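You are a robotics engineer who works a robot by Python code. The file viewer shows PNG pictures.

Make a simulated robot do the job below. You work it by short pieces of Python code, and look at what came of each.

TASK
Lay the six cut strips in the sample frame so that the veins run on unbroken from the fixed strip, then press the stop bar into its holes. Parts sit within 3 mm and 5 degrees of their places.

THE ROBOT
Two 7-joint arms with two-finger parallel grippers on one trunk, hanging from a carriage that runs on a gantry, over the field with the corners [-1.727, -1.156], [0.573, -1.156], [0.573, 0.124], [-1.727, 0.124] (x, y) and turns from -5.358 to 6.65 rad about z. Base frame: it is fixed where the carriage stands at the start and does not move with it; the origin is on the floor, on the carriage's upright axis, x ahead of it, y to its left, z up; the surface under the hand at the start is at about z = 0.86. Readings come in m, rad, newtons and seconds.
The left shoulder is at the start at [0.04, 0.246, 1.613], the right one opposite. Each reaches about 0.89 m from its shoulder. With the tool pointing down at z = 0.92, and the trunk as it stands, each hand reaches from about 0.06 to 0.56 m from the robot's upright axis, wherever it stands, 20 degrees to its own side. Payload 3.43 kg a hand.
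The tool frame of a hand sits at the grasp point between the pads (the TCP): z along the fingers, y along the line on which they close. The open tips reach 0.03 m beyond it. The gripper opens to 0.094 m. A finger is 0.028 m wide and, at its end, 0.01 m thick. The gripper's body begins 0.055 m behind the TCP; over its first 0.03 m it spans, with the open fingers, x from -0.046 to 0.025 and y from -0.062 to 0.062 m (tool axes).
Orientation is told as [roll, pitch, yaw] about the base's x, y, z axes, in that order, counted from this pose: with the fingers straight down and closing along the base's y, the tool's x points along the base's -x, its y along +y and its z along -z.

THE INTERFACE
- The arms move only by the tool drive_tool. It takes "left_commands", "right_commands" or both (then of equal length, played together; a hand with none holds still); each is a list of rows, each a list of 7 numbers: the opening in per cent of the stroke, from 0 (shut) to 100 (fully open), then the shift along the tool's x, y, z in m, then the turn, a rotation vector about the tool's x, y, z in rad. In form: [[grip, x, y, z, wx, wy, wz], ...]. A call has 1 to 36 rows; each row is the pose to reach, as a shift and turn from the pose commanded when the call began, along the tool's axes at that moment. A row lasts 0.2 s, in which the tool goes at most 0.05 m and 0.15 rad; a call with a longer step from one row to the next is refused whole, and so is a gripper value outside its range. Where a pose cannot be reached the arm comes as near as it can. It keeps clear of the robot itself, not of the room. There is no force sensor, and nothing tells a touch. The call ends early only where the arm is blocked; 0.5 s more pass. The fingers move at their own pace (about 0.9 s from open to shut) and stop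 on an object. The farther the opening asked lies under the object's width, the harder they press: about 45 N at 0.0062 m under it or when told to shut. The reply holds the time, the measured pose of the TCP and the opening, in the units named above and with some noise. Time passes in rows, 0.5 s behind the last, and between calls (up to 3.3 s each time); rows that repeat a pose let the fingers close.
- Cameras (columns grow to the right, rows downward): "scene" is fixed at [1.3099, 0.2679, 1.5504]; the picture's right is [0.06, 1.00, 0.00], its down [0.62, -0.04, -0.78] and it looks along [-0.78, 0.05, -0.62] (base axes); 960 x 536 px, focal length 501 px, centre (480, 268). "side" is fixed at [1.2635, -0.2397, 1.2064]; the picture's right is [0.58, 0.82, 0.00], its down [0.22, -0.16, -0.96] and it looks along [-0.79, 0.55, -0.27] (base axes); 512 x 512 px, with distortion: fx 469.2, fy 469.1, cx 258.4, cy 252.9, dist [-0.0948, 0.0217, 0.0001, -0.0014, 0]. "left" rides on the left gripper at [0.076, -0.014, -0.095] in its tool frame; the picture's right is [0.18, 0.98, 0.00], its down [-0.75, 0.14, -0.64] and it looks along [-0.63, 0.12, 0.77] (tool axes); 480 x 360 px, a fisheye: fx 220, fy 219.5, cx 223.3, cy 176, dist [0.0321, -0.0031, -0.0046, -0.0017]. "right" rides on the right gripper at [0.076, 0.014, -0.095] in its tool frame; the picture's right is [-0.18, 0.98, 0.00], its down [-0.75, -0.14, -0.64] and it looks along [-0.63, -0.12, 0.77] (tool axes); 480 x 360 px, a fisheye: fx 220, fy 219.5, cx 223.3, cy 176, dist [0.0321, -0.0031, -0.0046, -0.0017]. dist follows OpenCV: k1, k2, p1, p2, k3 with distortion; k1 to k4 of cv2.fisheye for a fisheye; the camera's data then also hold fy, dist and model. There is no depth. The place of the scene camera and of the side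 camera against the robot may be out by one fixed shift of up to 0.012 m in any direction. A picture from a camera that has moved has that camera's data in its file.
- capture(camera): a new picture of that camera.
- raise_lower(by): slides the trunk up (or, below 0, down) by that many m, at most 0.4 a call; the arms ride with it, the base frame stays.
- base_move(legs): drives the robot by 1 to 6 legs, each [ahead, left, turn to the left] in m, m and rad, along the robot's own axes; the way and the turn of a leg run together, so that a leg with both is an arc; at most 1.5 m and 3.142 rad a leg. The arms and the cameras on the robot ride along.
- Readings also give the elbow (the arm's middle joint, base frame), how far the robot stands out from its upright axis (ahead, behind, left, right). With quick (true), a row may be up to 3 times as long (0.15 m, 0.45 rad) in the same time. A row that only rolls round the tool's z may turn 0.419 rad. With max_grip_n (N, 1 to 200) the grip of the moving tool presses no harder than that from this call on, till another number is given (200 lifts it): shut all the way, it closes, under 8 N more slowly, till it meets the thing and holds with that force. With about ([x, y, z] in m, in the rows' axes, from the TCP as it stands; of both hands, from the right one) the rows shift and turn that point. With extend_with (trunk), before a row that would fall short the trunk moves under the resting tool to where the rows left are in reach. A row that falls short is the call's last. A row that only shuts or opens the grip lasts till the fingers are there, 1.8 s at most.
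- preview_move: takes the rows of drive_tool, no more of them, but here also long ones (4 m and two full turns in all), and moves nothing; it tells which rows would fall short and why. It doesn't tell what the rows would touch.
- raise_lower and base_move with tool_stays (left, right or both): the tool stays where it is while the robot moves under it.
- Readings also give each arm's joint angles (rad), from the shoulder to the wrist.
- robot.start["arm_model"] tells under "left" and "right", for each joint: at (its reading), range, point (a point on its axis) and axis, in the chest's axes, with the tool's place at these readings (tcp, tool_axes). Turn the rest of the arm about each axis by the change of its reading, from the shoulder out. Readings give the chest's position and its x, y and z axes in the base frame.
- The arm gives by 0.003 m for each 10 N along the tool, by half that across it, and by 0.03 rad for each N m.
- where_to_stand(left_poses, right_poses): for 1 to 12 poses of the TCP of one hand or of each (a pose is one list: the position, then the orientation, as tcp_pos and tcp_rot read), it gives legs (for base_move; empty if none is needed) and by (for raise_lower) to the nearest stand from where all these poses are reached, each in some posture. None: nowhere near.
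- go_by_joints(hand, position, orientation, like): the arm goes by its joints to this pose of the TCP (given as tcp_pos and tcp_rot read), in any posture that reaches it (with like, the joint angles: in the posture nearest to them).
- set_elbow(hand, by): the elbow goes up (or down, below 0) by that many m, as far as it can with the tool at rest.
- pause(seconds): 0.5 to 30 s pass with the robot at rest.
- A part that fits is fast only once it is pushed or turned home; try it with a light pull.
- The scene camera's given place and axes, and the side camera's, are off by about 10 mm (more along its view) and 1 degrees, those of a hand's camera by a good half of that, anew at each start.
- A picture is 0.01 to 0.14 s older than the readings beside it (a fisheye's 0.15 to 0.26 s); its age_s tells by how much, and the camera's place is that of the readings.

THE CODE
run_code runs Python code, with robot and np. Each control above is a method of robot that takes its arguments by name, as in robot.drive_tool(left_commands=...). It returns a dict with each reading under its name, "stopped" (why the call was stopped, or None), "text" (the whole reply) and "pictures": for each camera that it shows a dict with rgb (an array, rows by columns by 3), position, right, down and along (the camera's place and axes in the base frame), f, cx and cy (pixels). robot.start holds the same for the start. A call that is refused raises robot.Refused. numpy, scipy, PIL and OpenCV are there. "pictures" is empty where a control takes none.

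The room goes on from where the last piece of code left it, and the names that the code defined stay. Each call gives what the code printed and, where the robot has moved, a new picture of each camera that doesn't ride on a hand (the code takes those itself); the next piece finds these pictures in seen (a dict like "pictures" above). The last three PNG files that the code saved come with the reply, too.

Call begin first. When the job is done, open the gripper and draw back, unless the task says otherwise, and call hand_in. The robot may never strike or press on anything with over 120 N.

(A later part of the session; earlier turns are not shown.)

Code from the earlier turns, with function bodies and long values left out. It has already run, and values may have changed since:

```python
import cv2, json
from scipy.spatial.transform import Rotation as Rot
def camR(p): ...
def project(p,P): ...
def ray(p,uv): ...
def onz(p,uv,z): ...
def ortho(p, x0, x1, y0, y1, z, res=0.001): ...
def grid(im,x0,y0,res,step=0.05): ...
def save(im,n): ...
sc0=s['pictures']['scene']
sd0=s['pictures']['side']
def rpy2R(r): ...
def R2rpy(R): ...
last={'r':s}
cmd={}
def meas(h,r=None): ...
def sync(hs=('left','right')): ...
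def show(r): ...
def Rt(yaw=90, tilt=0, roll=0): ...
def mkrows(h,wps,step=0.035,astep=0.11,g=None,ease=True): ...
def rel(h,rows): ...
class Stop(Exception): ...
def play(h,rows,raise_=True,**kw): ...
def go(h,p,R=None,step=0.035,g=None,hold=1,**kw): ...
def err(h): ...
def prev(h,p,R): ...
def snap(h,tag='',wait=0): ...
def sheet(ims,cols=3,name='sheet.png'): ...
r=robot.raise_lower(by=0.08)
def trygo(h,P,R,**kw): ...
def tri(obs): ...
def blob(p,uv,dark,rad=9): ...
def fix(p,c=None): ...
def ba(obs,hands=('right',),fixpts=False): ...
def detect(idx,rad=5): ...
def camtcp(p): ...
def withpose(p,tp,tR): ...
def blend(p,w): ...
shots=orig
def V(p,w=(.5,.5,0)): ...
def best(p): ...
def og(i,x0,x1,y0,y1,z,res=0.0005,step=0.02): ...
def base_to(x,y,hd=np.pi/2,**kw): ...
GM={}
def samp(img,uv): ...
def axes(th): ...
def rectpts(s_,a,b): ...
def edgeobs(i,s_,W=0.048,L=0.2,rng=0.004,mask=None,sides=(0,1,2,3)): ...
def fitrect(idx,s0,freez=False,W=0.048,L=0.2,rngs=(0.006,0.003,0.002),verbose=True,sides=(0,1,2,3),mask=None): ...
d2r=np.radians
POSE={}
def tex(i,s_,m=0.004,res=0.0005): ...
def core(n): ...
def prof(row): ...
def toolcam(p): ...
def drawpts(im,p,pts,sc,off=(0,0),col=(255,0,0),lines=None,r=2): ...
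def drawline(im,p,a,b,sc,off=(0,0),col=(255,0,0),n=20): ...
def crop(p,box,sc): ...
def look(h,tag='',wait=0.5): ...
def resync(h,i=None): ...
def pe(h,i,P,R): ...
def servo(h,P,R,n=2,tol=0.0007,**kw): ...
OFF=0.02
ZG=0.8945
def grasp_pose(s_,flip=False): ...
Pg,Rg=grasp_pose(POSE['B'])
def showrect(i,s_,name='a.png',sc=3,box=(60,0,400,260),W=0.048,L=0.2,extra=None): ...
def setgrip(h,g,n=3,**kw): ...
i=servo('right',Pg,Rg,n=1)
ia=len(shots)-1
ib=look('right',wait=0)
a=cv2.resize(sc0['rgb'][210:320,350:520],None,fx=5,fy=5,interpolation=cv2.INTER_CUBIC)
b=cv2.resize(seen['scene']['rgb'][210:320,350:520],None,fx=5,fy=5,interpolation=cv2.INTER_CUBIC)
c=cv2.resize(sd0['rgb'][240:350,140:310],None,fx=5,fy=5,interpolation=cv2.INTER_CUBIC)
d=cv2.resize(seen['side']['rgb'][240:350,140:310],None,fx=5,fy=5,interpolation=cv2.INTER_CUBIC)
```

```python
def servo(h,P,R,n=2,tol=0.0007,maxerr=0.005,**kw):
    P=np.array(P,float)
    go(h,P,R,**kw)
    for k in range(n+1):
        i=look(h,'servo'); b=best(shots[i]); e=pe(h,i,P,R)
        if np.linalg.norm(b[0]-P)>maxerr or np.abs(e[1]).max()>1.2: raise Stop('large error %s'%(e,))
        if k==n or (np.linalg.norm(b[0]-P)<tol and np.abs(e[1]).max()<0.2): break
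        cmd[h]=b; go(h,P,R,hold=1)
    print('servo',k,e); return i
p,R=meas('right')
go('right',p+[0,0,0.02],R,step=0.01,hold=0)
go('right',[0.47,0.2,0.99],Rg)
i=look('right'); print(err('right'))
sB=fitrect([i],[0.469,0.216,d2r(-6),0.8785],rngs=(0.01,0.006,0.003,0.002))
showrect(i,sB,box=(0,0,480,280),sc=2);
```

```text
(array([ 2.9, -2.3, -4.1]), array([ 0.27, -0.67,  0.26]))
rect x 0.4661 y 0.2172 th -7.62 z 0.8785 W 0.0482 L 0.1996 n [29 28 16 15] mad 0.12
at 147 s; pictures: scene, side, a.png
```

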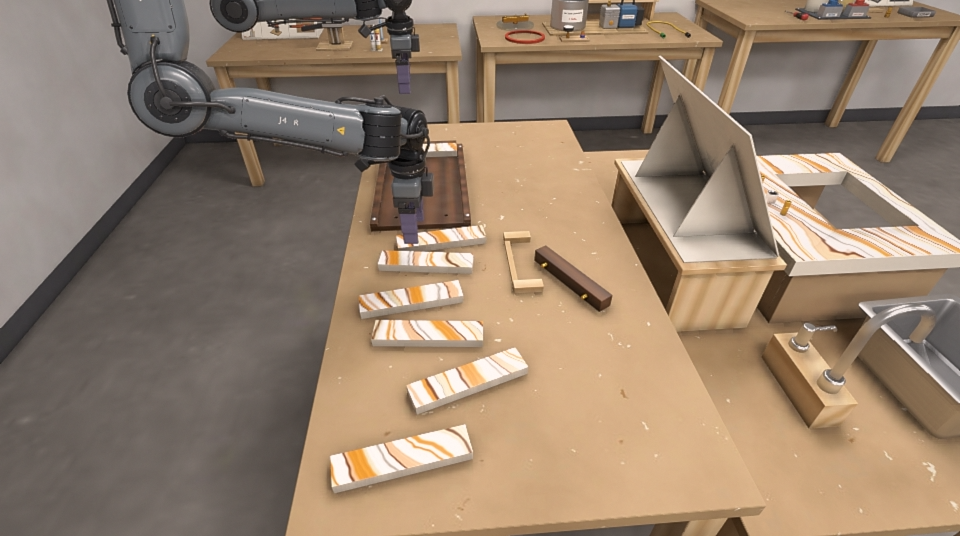

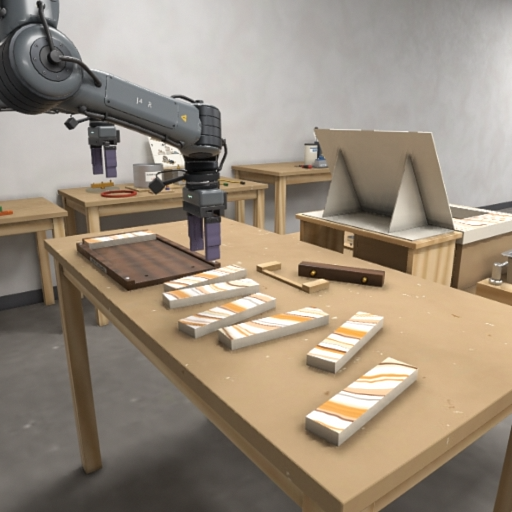

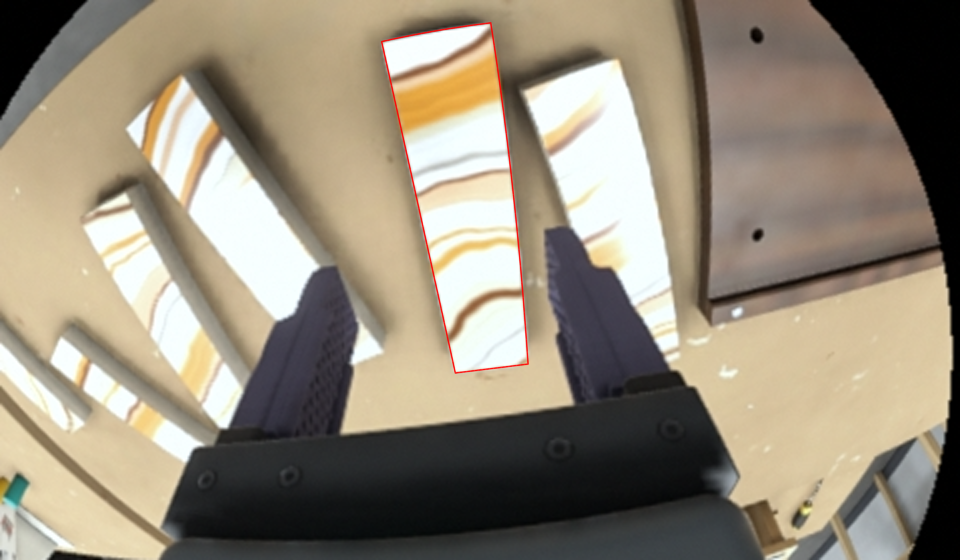

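```python
POSE['B']=sB
def dyn_mask(i):
    im=shots[i]['rgb'].astype(int); h=shots[i]['hand']
    purple=((im[...,2]-im[...,1]>6)&(im.max(-1)<190)&(im[...,2]>im[...,0]))
    m=cv2.morphologyEx(purple.astype(np.uint8),cv2.MORPH_OPEN,np.ones((3,3)))
    m[:100]=0
    body=GM[h].copy(); body[:(190 if h=='right' else 205)]=False
    return (cv2.dilate(m,np.ones((7,7)))>0)|body
def hover(h,n,flip=False,g=74,z=0.9165):
    Pg,Rg=grasp_pose(POSE[n],flip)
    go(h,Pg+[0,0,0.075],Rg,g=g); i=look(h); cmd[h]=best(shots[i])
    s1=fitrect([i],POSE[n],rngs=(0.006,0.003,0.002),mask=dyn_mask(i))
    d=s1-POSE[n]; print('moved',np.round(d[:2]*1000,1),np.round(np.degrees(d[2]),2))
    if np.abs(d[:2]).max()>0.004: showrect(i,s1); raise Stop('strip moved')
    POSE[n]=s1; Pg,Rg=grasp_pose(s1,flip)
    i=servo(h,[Pg[0],Pg[1],z],Rg,step=0.02)
    s2=fitrect([i],s1,rngs=(0.004,0.003,0.002),mask=dyn_mask(i)); d=s2-s1; print('moved',np.round(d[:2]*1000,1),np.round(np.degrees(d[2]),2))
    showrect(i,s1,sc=2,box=(0,0,480,280))
    return Pg,Rg,d
Pg,Rg,d=hover('right','B',g=60); print(last['r']['right_width'])
```

```text
rect x 0.4656 y 0.2173 th -7.67 z 0.8785 W 0.0481 L 0.1997 n [25 27 16 13] mad 0.12
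moved [-0.5  0.1] -0.06
servo 2 (array([ 0.7,  1.1, -1.6]), array([-0.2 ,  0.23,  0.13]))
rect x 0.4655 y 0.2181 th -7.49 z 0.8785 W 0.0480 L 0.2004 n [ 8 17 16  0] mad 0.06
moved [-0.1  0.8] 0.18
0.0558
at 153 s; pictures: scene, side, a.png
```

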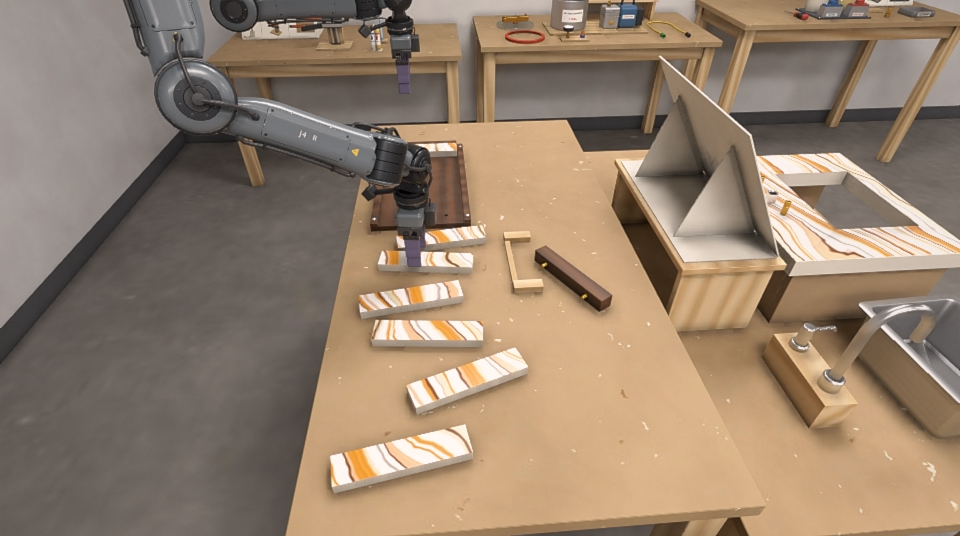

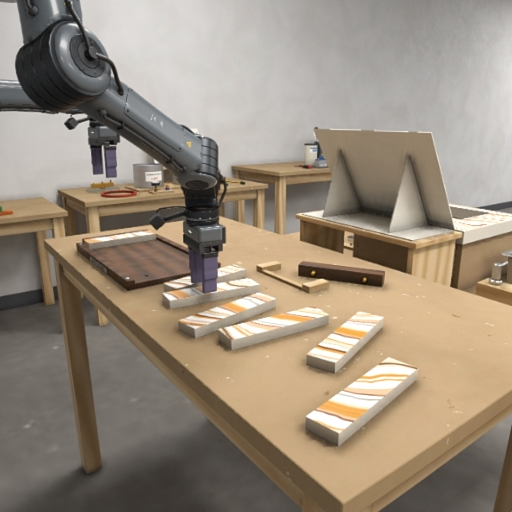

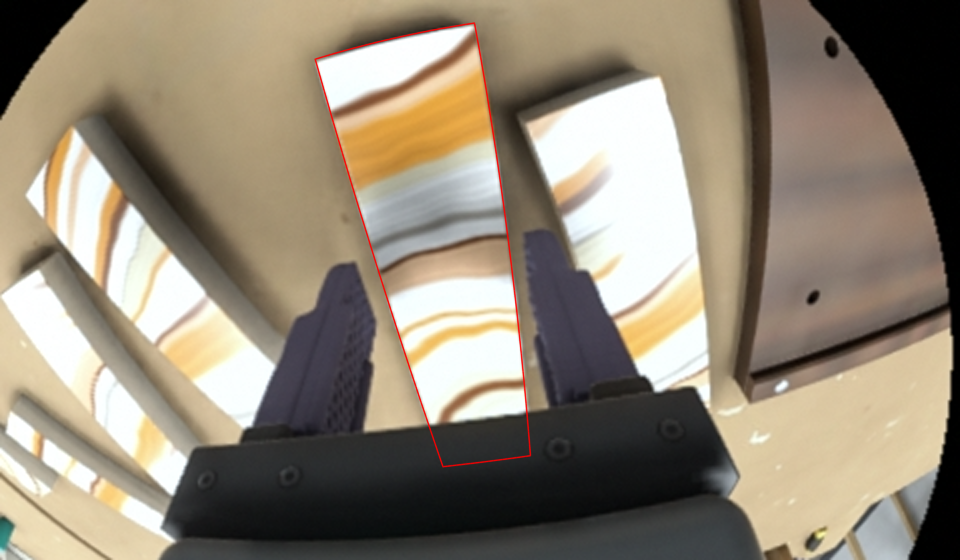

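```python
def grab(h,Pg,Rg):
    go(h,Pg+[0,0,0.006],Rg,step=0.008); i=look(h); e=pe(h,i,Pg+[0,0,0.006],Rg); print('mid',e)
    if np.abs(e[0]).max()>4 or np.abs(e[1]).max()>0.8: raise Stop('touch?')
    cmd[h]=(cmd[h][0]+[0,0,e[0][2]/1000*0.7],cmd[h][1])
    go(h,Pg,Rg); i=look(h); print('low',pe(h,i,Pg,Rg))
    r=setgrip(h,0,n=4); i2=look(h); print('width',last['r'][h+'_width'],pe(h,i2,Pg,Rg))
    go(h,Pg+[0,0,0.015],Rg,step=0.008,hold=0); go(h,Pg+[0,0,0.07],Rg,step=0.02)
    i3=look(h); print('up',last['r'][h+'_width'],pe(h,i3,Pg+[0,0,0.07],Rg))
    sheet([crop(shots[k],(60,0,400,260),2) for k in (i2,i3)],cols=2,name='a.png'); return i2,i3
i2,i3=grab('right',Pg,Rg)
```

```text
mid (array([-0.6,  1.6, -0. ]), array([-0.21,  0.2 ,  0.13]))
low (array([-0.7,  0.5, -0.3]), array([-0.18,  0.23,  0.14]))
width 0.047 (array([-1.1,  1.6, -0. ]), array([ 0.16,  0.17, -0.01]))
up 0.047 (array([ 2. ,  1.3, -1.1]), array([0.12, 0.16, 0.07]))
at 160 s; pictures: scene, side, a.png
```

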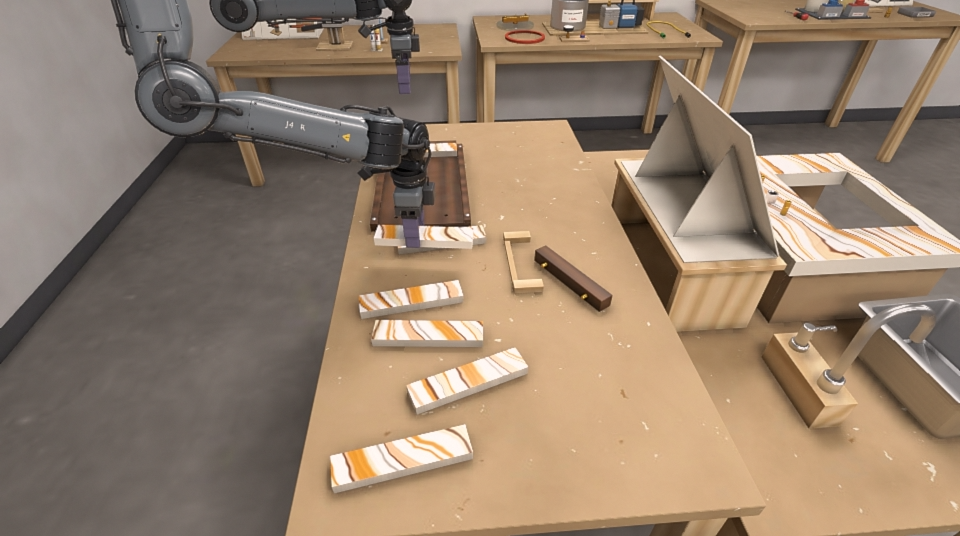

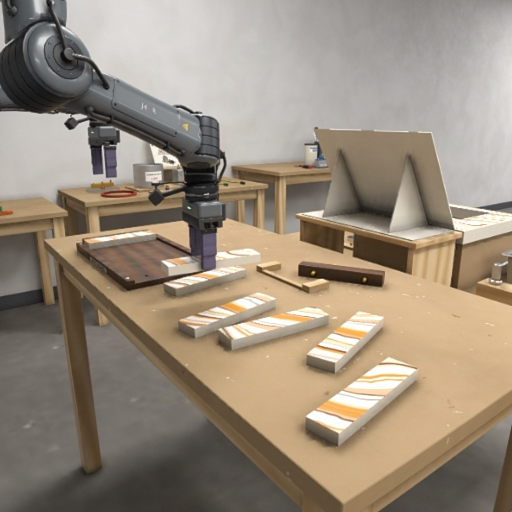

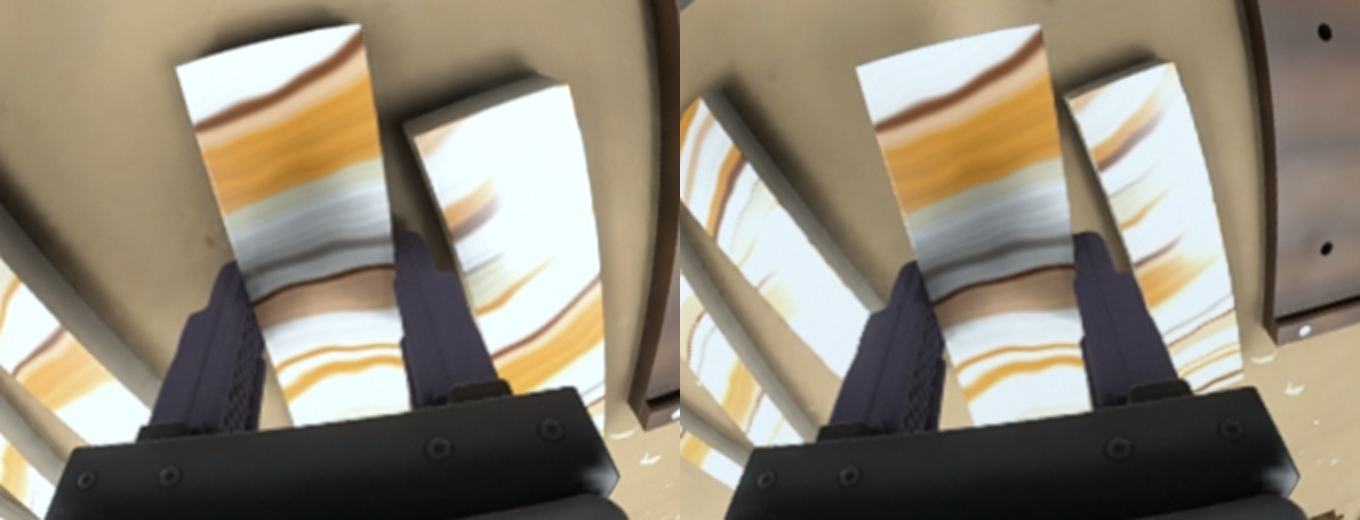

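```python
def servo(h,P,R,n=2,tol=0.0008,maxerr=0.006,gain=0.7,**kw):
    P=np.array(P,float)
    go(h,P,R,**kw)
    for k in range(n+1):
        i=look(h,'servo'); b=best(shots[i]); e=pe(h,i,P,R)
        if np.linalg.norm(b[0]-P)>maxerr or np.abs(e[1]).max()>1.5: raise Stop('large error %s'%(e,))
        if k==n or (np.linalg.norm(b[0]-P)<tol and np.abs(e[1]).max()<0.2): break
        cmd[h]=(P+gain*(b[0]-P),Rot.from_rotvec(np.radians(e[1])*gain).as_matrix()@R); go(h,P,R,hold=1)
    print('servo',k,e); return i
def inhand(h,i,s0):
    s1=fitrect([i],s0,rngs=(0.005,0.003,0.002),mask=dyn_mask(i)); tp,tR=best(shots[i])
    c=np.array([s1[0],s1[1],s1[3]]); ex,ey=axes(s1[2])
    return tR.T@(c-tp),tR.T@ey
HELD=inhand('right',i2,POSE['B']); print(HELD)
go('right',[Pg[0],0.185,0.975],Rt(90))
base_to(-0.175,-0.14)
YC=0.2049
def place_pose(xc,ztop,yc=YC,yaw=90):
    R=Rt(yaw); a=R@HELD[1]; dth=np.arctan2(a[0],a[1]) if a[1]>0 else np.arctan2(-a[0],-a[1])
    R=Rt(yaw+np.degrees(dth)); return np.array([xc,yc,ztop])-R@HELD[0],R
XF=-0.0358
xc=XF+0.048+0.019
Pp,Rp=place_pose(xc,0.93); print(Pp,R2rpy(Rp))
i=servo('right',Pp,Rp); print(last['r']['right_joint angles'])
s0=fitrect([i],POSE['0'],rngs=(0.003,0.002),mask=dyn_mask(i)); s1=fitrect([i],[xc,YC,0,best(shots[i])[0][2]-HELD[0][2]],rngs=(0.003,0.002),mask=dyn_mask(i))
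showrect(i,s1,sc=3,box=(0,0,480,240),extra=[([-0.07,0.1038,0.881],[0.32,0.1038,0.881]),([-0.07,0.306,0.881],[0.32,0.306,0.881])]);
```

```text
rect x 0.4640 y 0.2189 th -7.91 z 0.8785 W 0.0483 L 0.2004 n [ 2  7 16  0] mad 0.06
(array([-0.01991795,  0.00036434,  0.01602697]), array([-0.99998877, -0.00406718,  0.00243065]))
base [-0.1788, -0.1412, 1.565] [-0.1794, -0.1417, 1.6137]
[0.03164534 0.18498369 0.94602697] [0.         0.         1.57486353]
servo 2 (array([ 0.2,  0.7, -1.1]), array([-0.35, -0.03, -0.33]))
[-0.054, 0.335, -0.393, 1.414, -0.735, -1.131, 1.108]
rect x -0.0364 y 0.2042 th -0.11 z 0.8931 W 0.0474 L 0.2004 n [26 12  0  0] mad 0.08
rect x 0.0315 y 0.2055 th -0.17 z 0.9289 W 0.0484 L 0.2004 n [ 0  4 16  0] mad 0.04
at 168 s; pictures: scene, side, a.png
```

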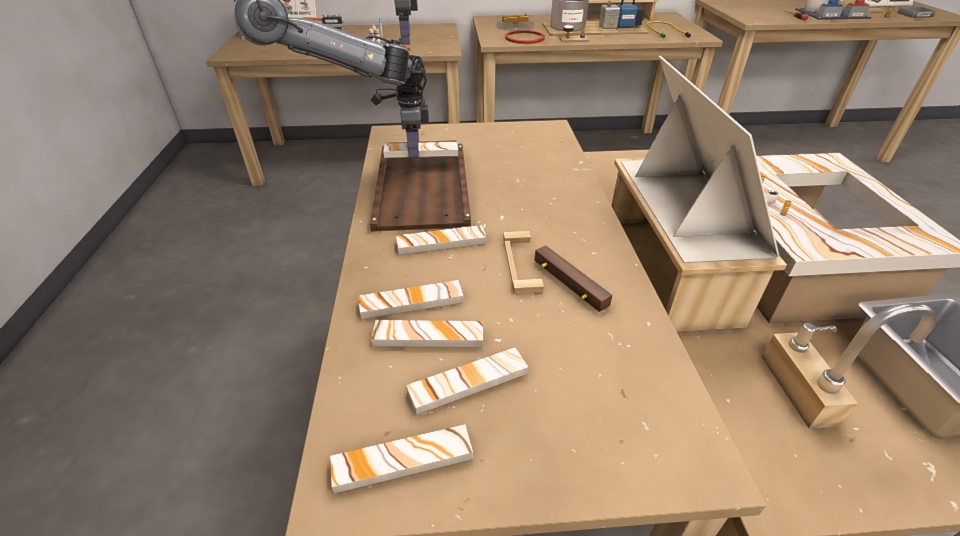

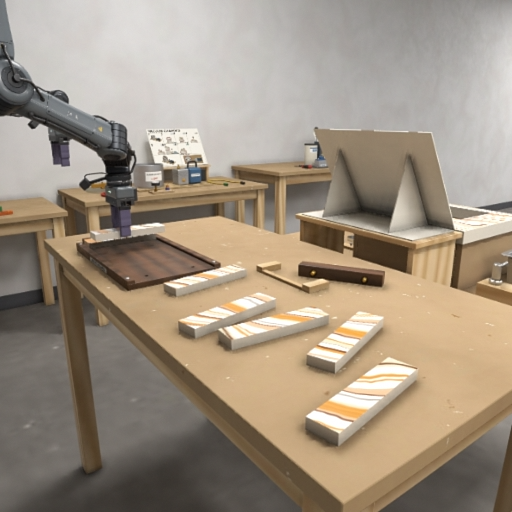

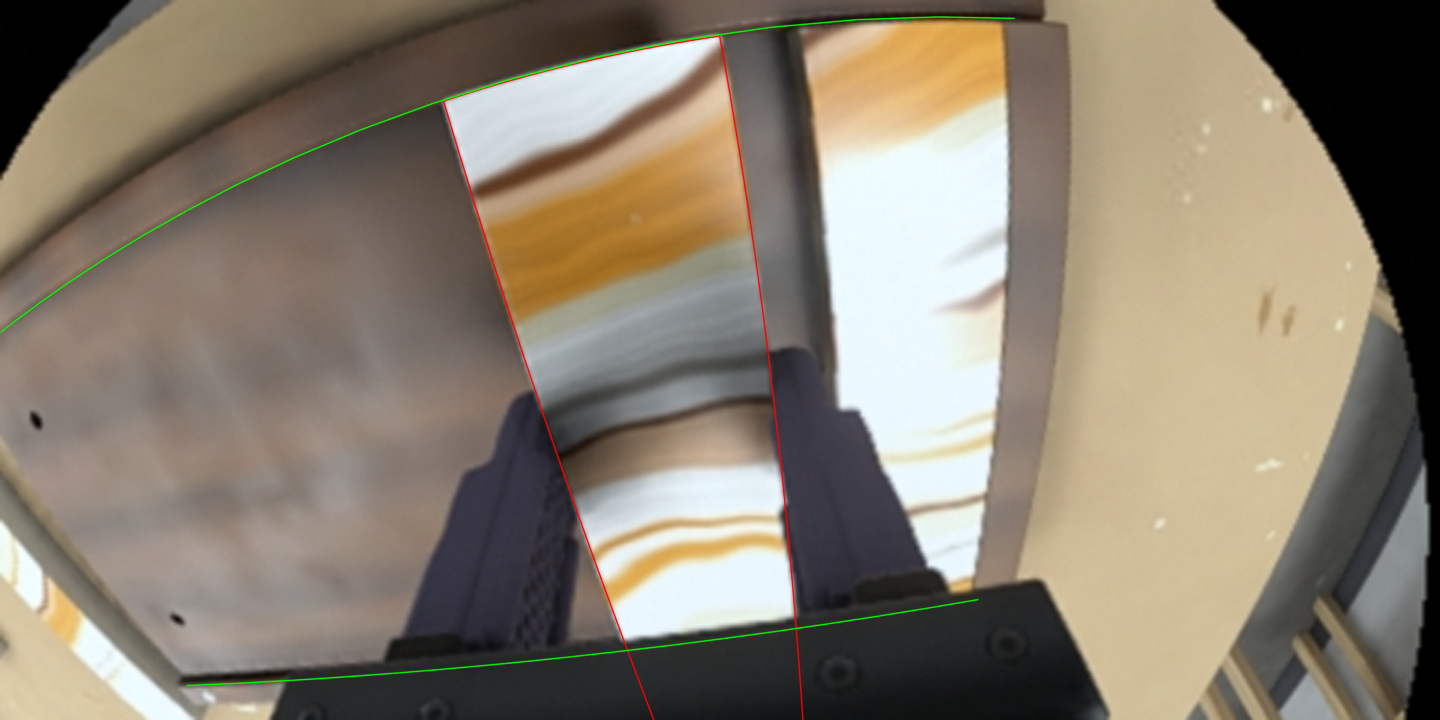

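```python
Pp,Rp=place_pose(xc,0.9045)
i=servo('right',Pp,Rp,step=0.01)
def endview(i,xc,zs=(0.881,0.893),name='a.png'):
    zt=best(shots[i])[0][2]-HELD[0][2]; ims=[]
    for z in list(zs)+[zt]:
        res=0.0002; o=ortho(V(i),xc-0.11,xc+0.11,0.095,0.125,z,res).transpose(1,0,2).copy()
        o=np.clip(255*(o/255.)**0.7,0,255).astype(np.uint8)
        for y in np.arange(0.100,0.1101,0.001):
            r_=int(round((y-0.095)/res)); L=30 if abs(y-0.105)<1e-6 else 10
            for c0 in (0,300,760,1060): cv2.line(o,(c0,r_),(c0+L,r_),(255,0,0),1)
        cv2.putText(o,'z %.4f'%z,(5,140),0,0.5,(0,255,0),1); ims.append(o)
    sheet(ims,cols=1,name=name)
endview(i,xc)
s1=fitrect([i],[xc,YC,0,best(shots[i])[0][2]-HELD[0][2]],rngs=(0.003,0.002),mask=dyn_mask(i))
```

```text
servo 2 (array([ 0.7, -1.1, -1.5]), array([ 0.04, -0.12,  0.22]))
rect x 0.0319 y 0.2038 th 0.26 z 0.9030 W 0.0484 L 0.2004 n [ 0  6 16  0] mad 0.05
at 172 s; pictures: scene, side, a.png
```

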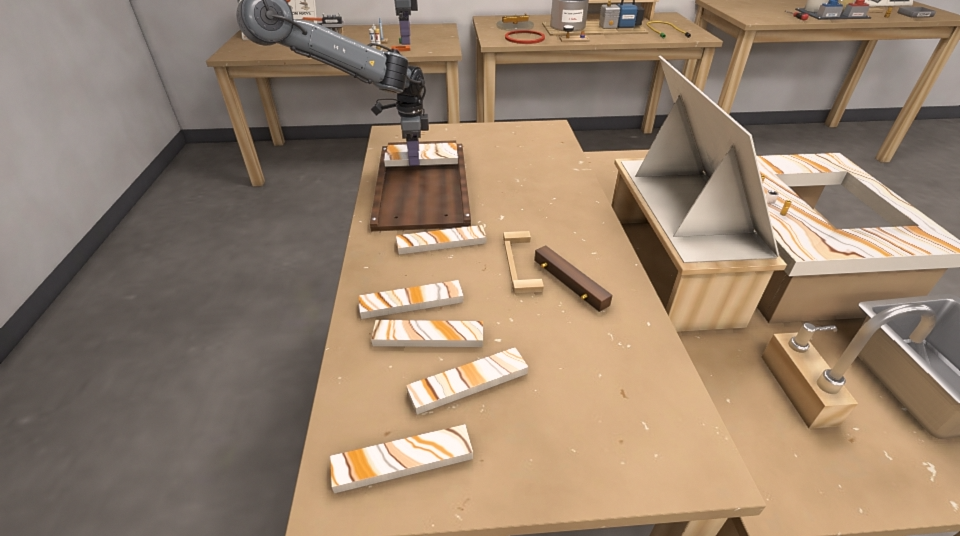

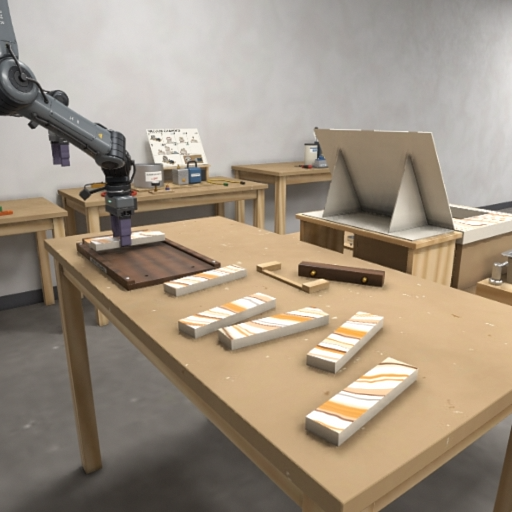

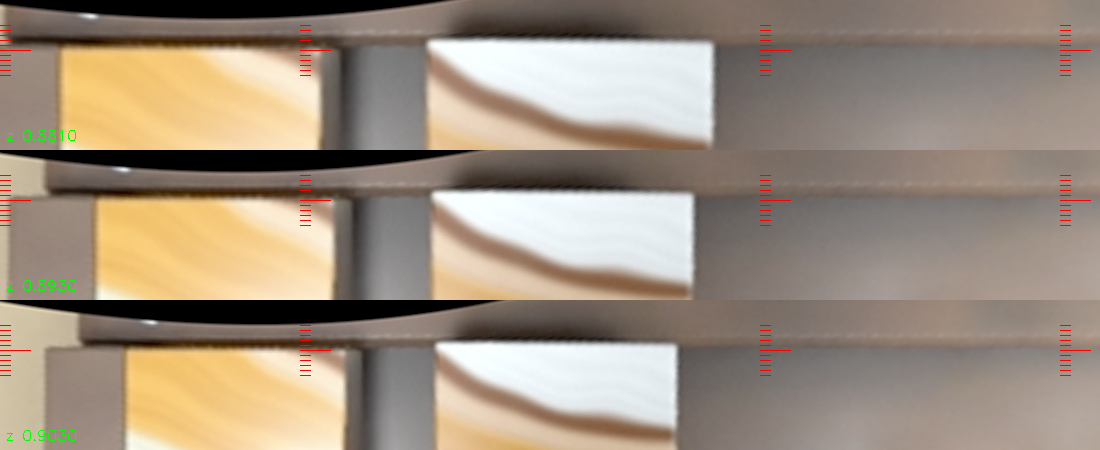

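```python
def nudge(h,d,step=0.004,rot=None,hold=1):
    p,R=cmd[h]
    if rot is not None: R=Rot.from_rotvec(np.radians(rot)).as_matrix()@R
    go(h,p+np.array(d),R,step=step,hold=hold); return look(h)
i=nudge('right',[0,0.0011,0],rot=[0,0,-0.15]); print(pe('right',i,Pp,Rp))
endview(i,xc)
```

```text
(array([ 0.5, -0.2, -1.4]), array([ 0.04,  0.4 , -0.33]))
at 173 s; pictures: scene, side, a.png
```

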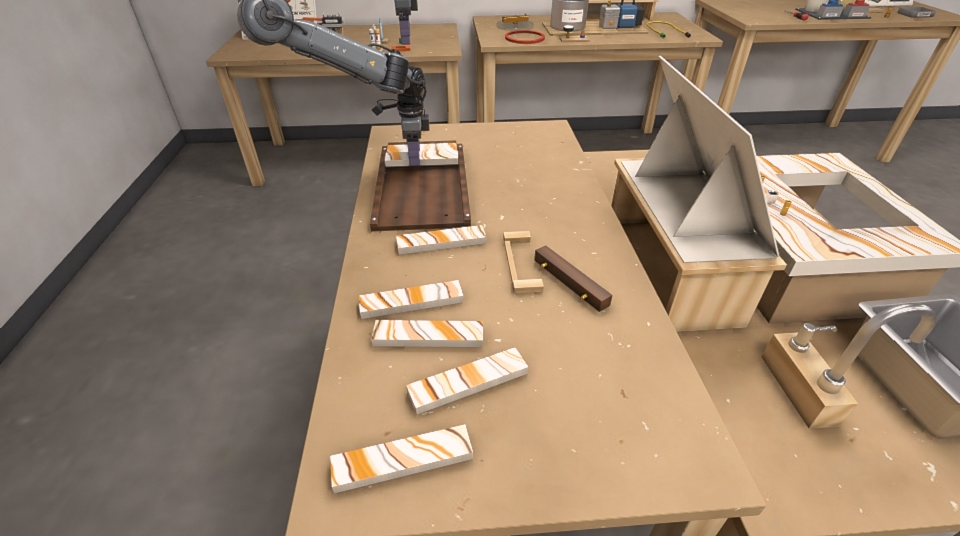

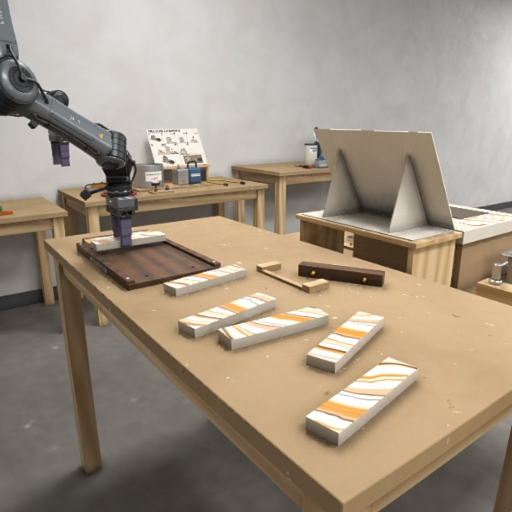

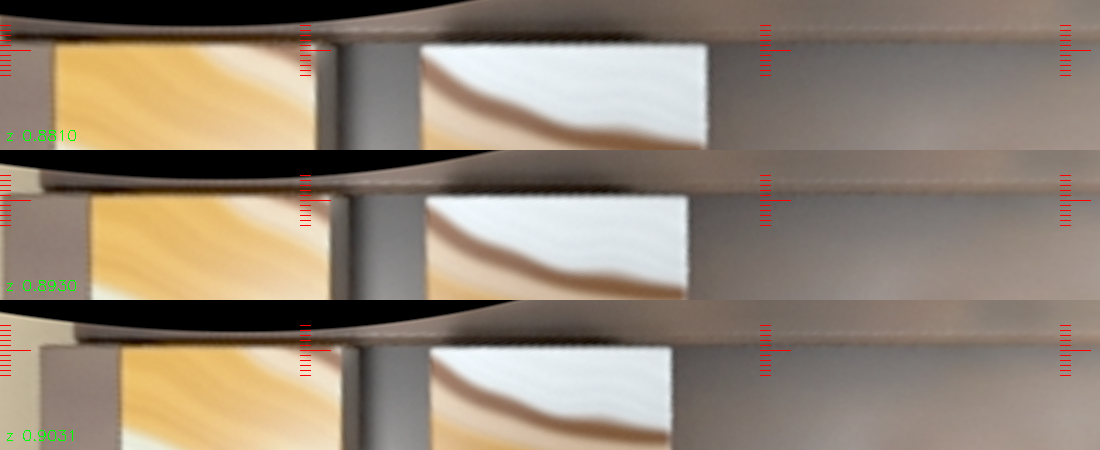

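```python
def ztop(i): return best(shots[i])[0][2]-HELD[0][2]
i=nudge('right',[0,0,-0.006],step=0.003); print(ztop(i),pe('right',i,Pp,Rp))
i=nudge('right',[0,0,-0.004],step=0.002); print(ztop(i),pe('right',i,Pp,Rp))
endview(i,xc); save(crop(shots[i],(0,0,480,240),3),'b.png')
```

```text
0.8973279147974864 (array([ 1.1,  0.3, -7.2]), array([ 0.05,  0.42, -0.33]))
0.8942473607976789 (array([ -0. ,  -0.4, -10.3]), array([ 0.02,  0.43, -0.33]))
at 176 s; pictures: scene, side, a.png, b.png
```

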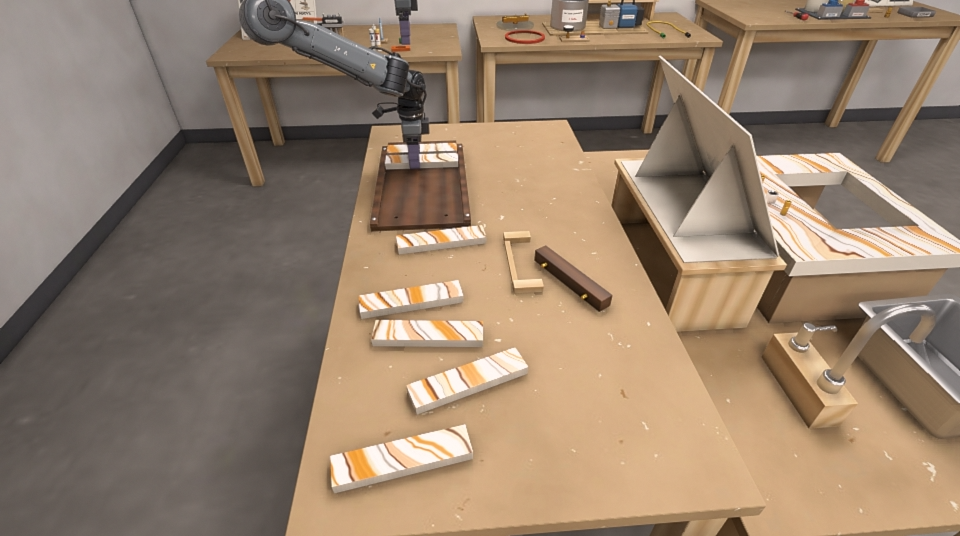

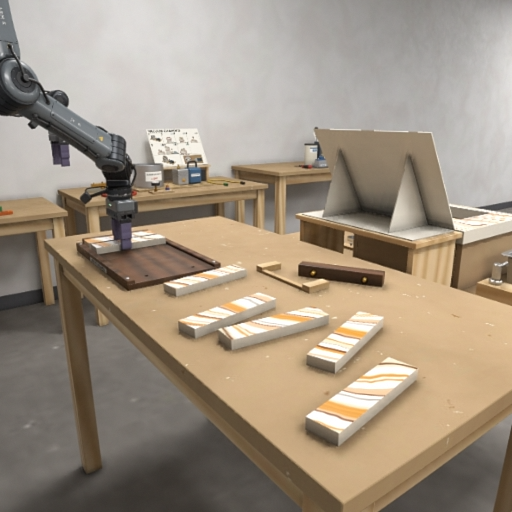

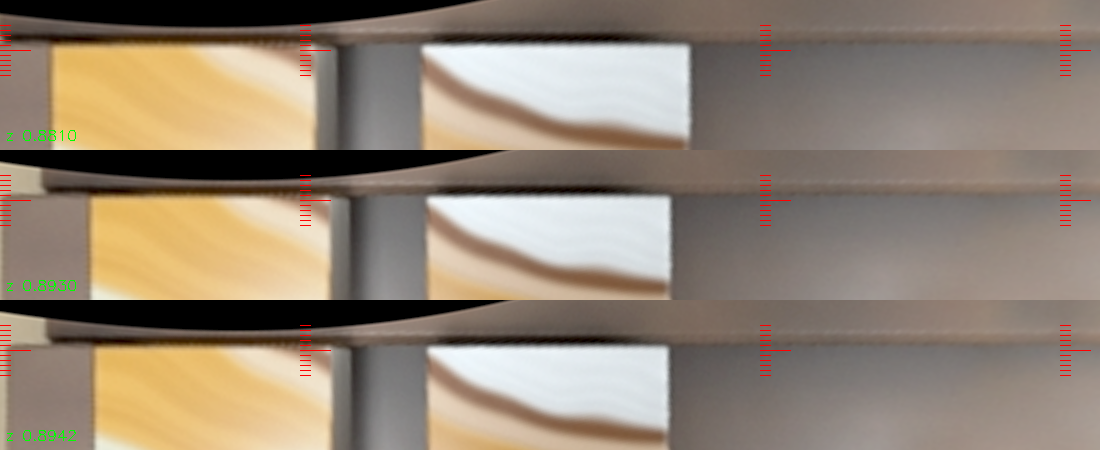

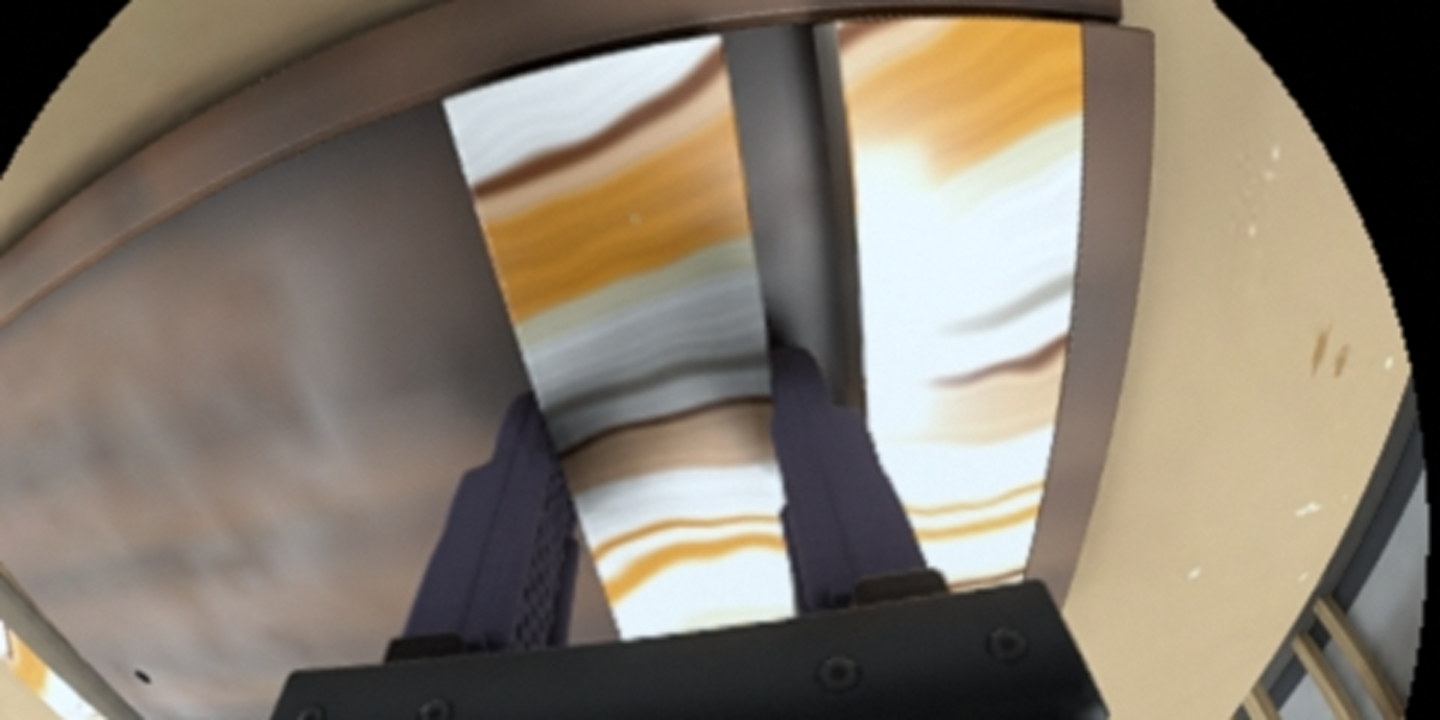

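```python
i=nudge('right',[0,0,-0.002],step=0.002); print(ztop(i),pe('right',i,Pp,Rp))
setgrip('right',59,n=3); i=look('right'); print(last['r']['right_width'],pe('right',i,Pp,Rp))
p,R=cmd['right']; go('right',p+[0,0,0.02],R,step=0.01,hold=0); go('right',[xc,0.2047,0.99],Rt(90))
i=look('right'); cmd['right']=best(shots[i])
s1=fitrect([i],[xc,YC,0,0.8925],rngs=(0.004,0.003,0.002),mask=dyn_mask(i))
showrect(i,s1,sc=3,box=(0,0,480,240));
```

```text
0.8923590181636984 (array([  0. ,  -0.1, -12.1]), array([ 0.11,  0.25, -0.22]))
0.0553 (array([ -0.1,   0.6, -13.9]), array([ 0.11,  0.31, -0.22]))
rect x 0.0323 y 0.2045 th -0.18 z 0.8925 W 0.0483 L 0.2004 n [31 29  0 15] mad 0.14
at 181 s; pictures: scene, side, a.png
```

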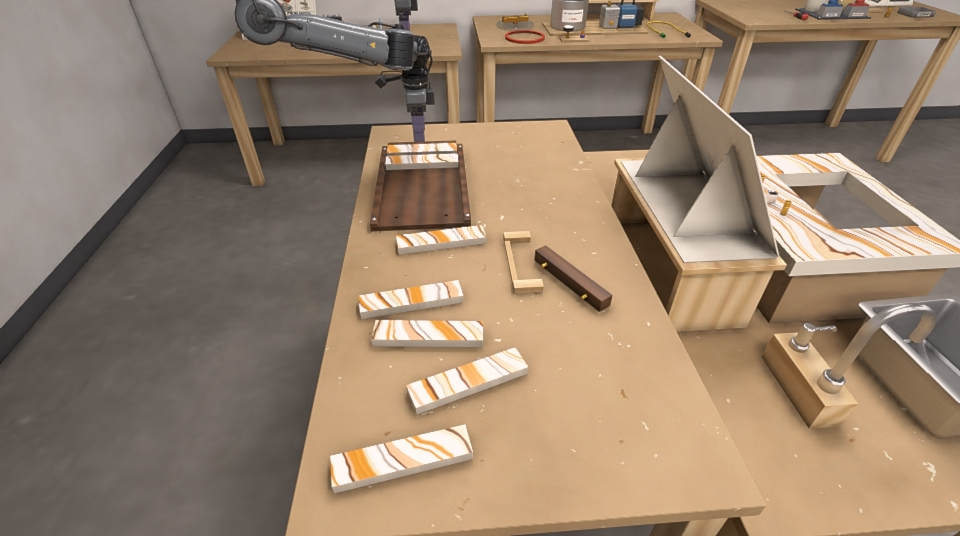

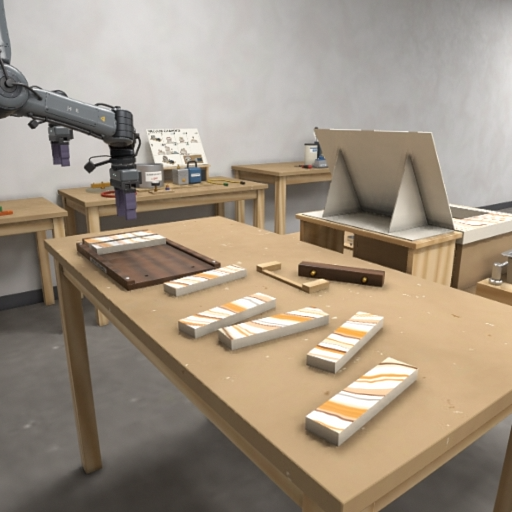

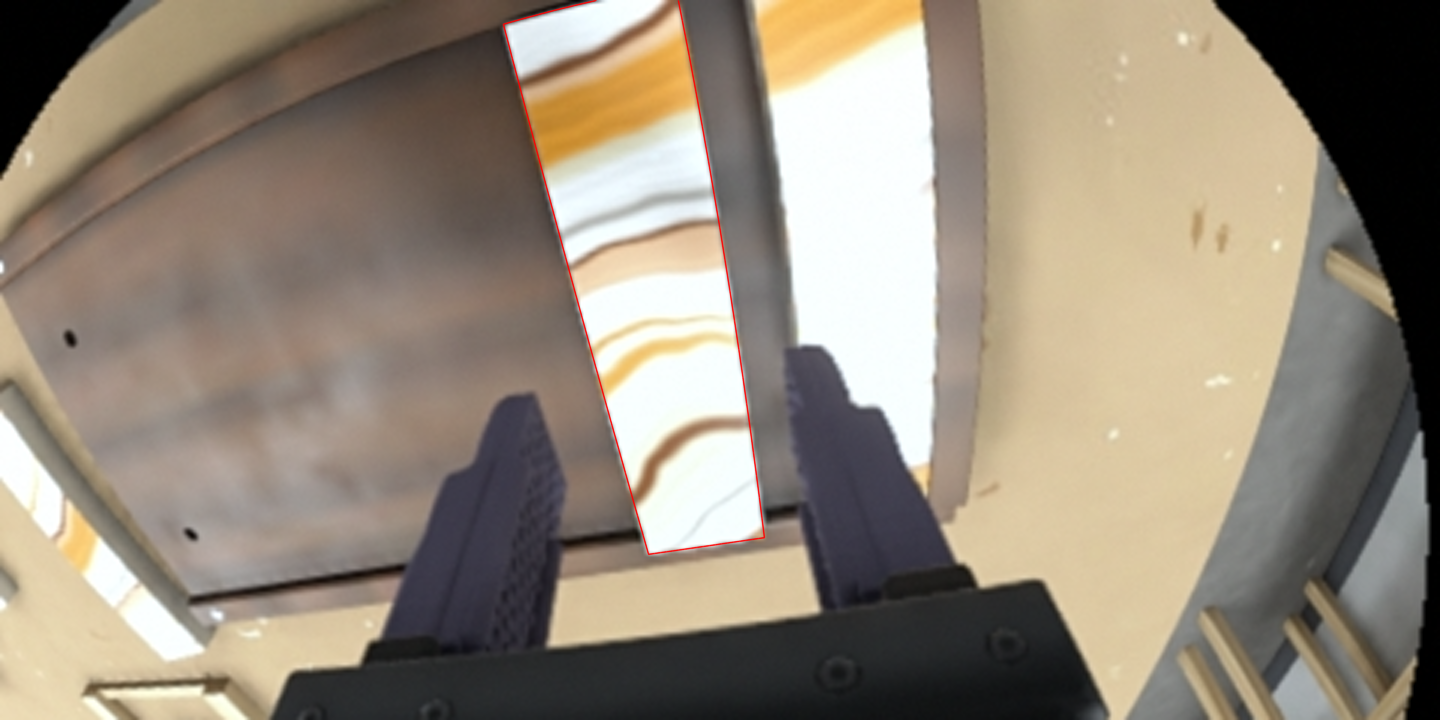

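```python
ZP=0.9085; YP=0.2047
face=s1[0]+0.024
go('right',[face+0.024,YP,0.95],Rt(90),g=0,hold=2)
i=servo('right',[face+0.024,YP,0.93],Rt(90),n=1)
i=servo('right',[face+0.024,YP,ZP],Rt(90),n=0,step=0.01)
xt=XF+0.024+0.048+0.0105+0.006
go('right',[xt,YP,ZP],Rt(90),step=0.005); i=look('right'); print(best(shots[i])[0],pe('right',i,np.array([xt,YP,ZP]),Rt(90)),last['r']['right_width'])
save(crop(shots[i],(0,0,480,240),3),'b.png')
save(grid(ortho(V(i),-0.07,0.09,0.1,0.32,0.8928,0.00025),-0.07,0.1,0.00025,0.01),'a.png')
```

```text
servo 1 (array([1.6, 1.2, 0.2]), array([-0.2 , -0.12,  0.01]))
servo 0 (array([1.4, 0.4, 1.2]), array([-0.18, -0.11,  0.  ]))
[0.05481543 0.20393376 0.90960883] (array([ 2.1, -0.8,  1.1]), array([-0.16, -0.13,  0.01])) 0.0
at 188 s; pictures: scene, side, b.png, a.png
```

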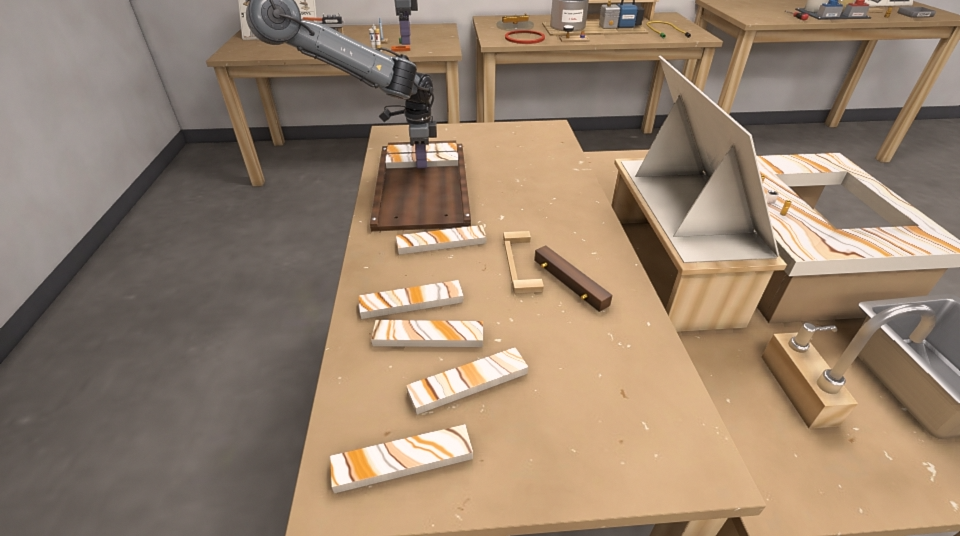

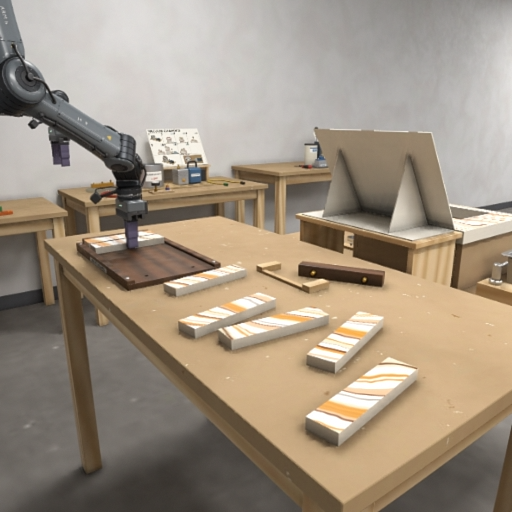

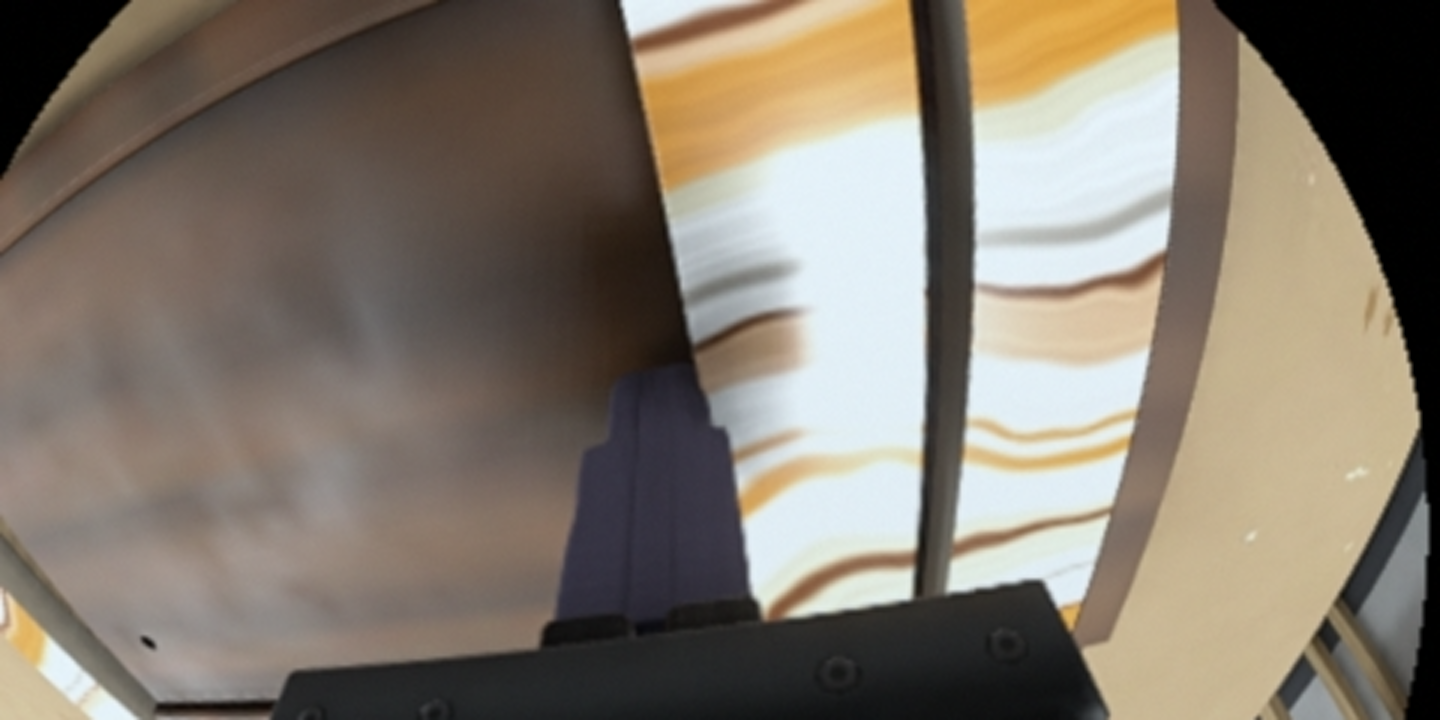

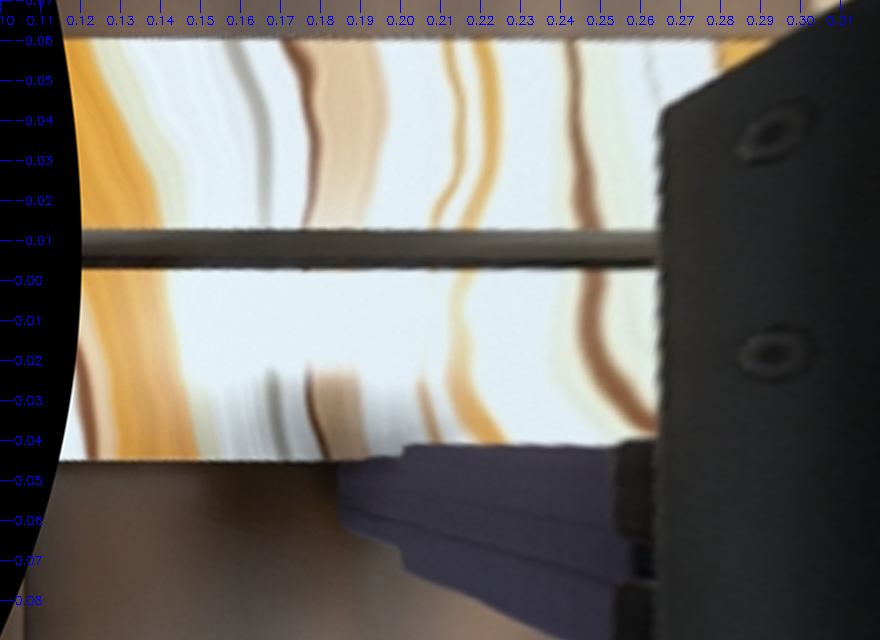

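```python
i=nudge('right',[-0.0113,0,0],step=0.003); print(best(shots[i])[0],cmd['right'][0])
save(grid(ortho(V(i),-0.07,0.09,0.1,0.32,0.8928,0.00025),-0.07,0.1,0.00025,0.01),'a.png')
nudge('right',[0.008,0,0],step=0.004)
p,R=cmd['right']; go('right',p+[0,0,0.03],R,step=0.015,hold=0); go('right',[0.06,0.2,1.01],Rt(90,5),g=100,hold=3)
i=look('right'); save(grid(ortho(V(i),-0.09,0.09,0.08,0.33,0.8928,0.00025),-0.09,0.08,0.00025,0.01),'b.png')
```

```text
[0.04539387 0.20420552 0.90958052] [0.0414 0.2047 0.9085]
at 193 s; pictures: scene, side, a.png, b.png
```

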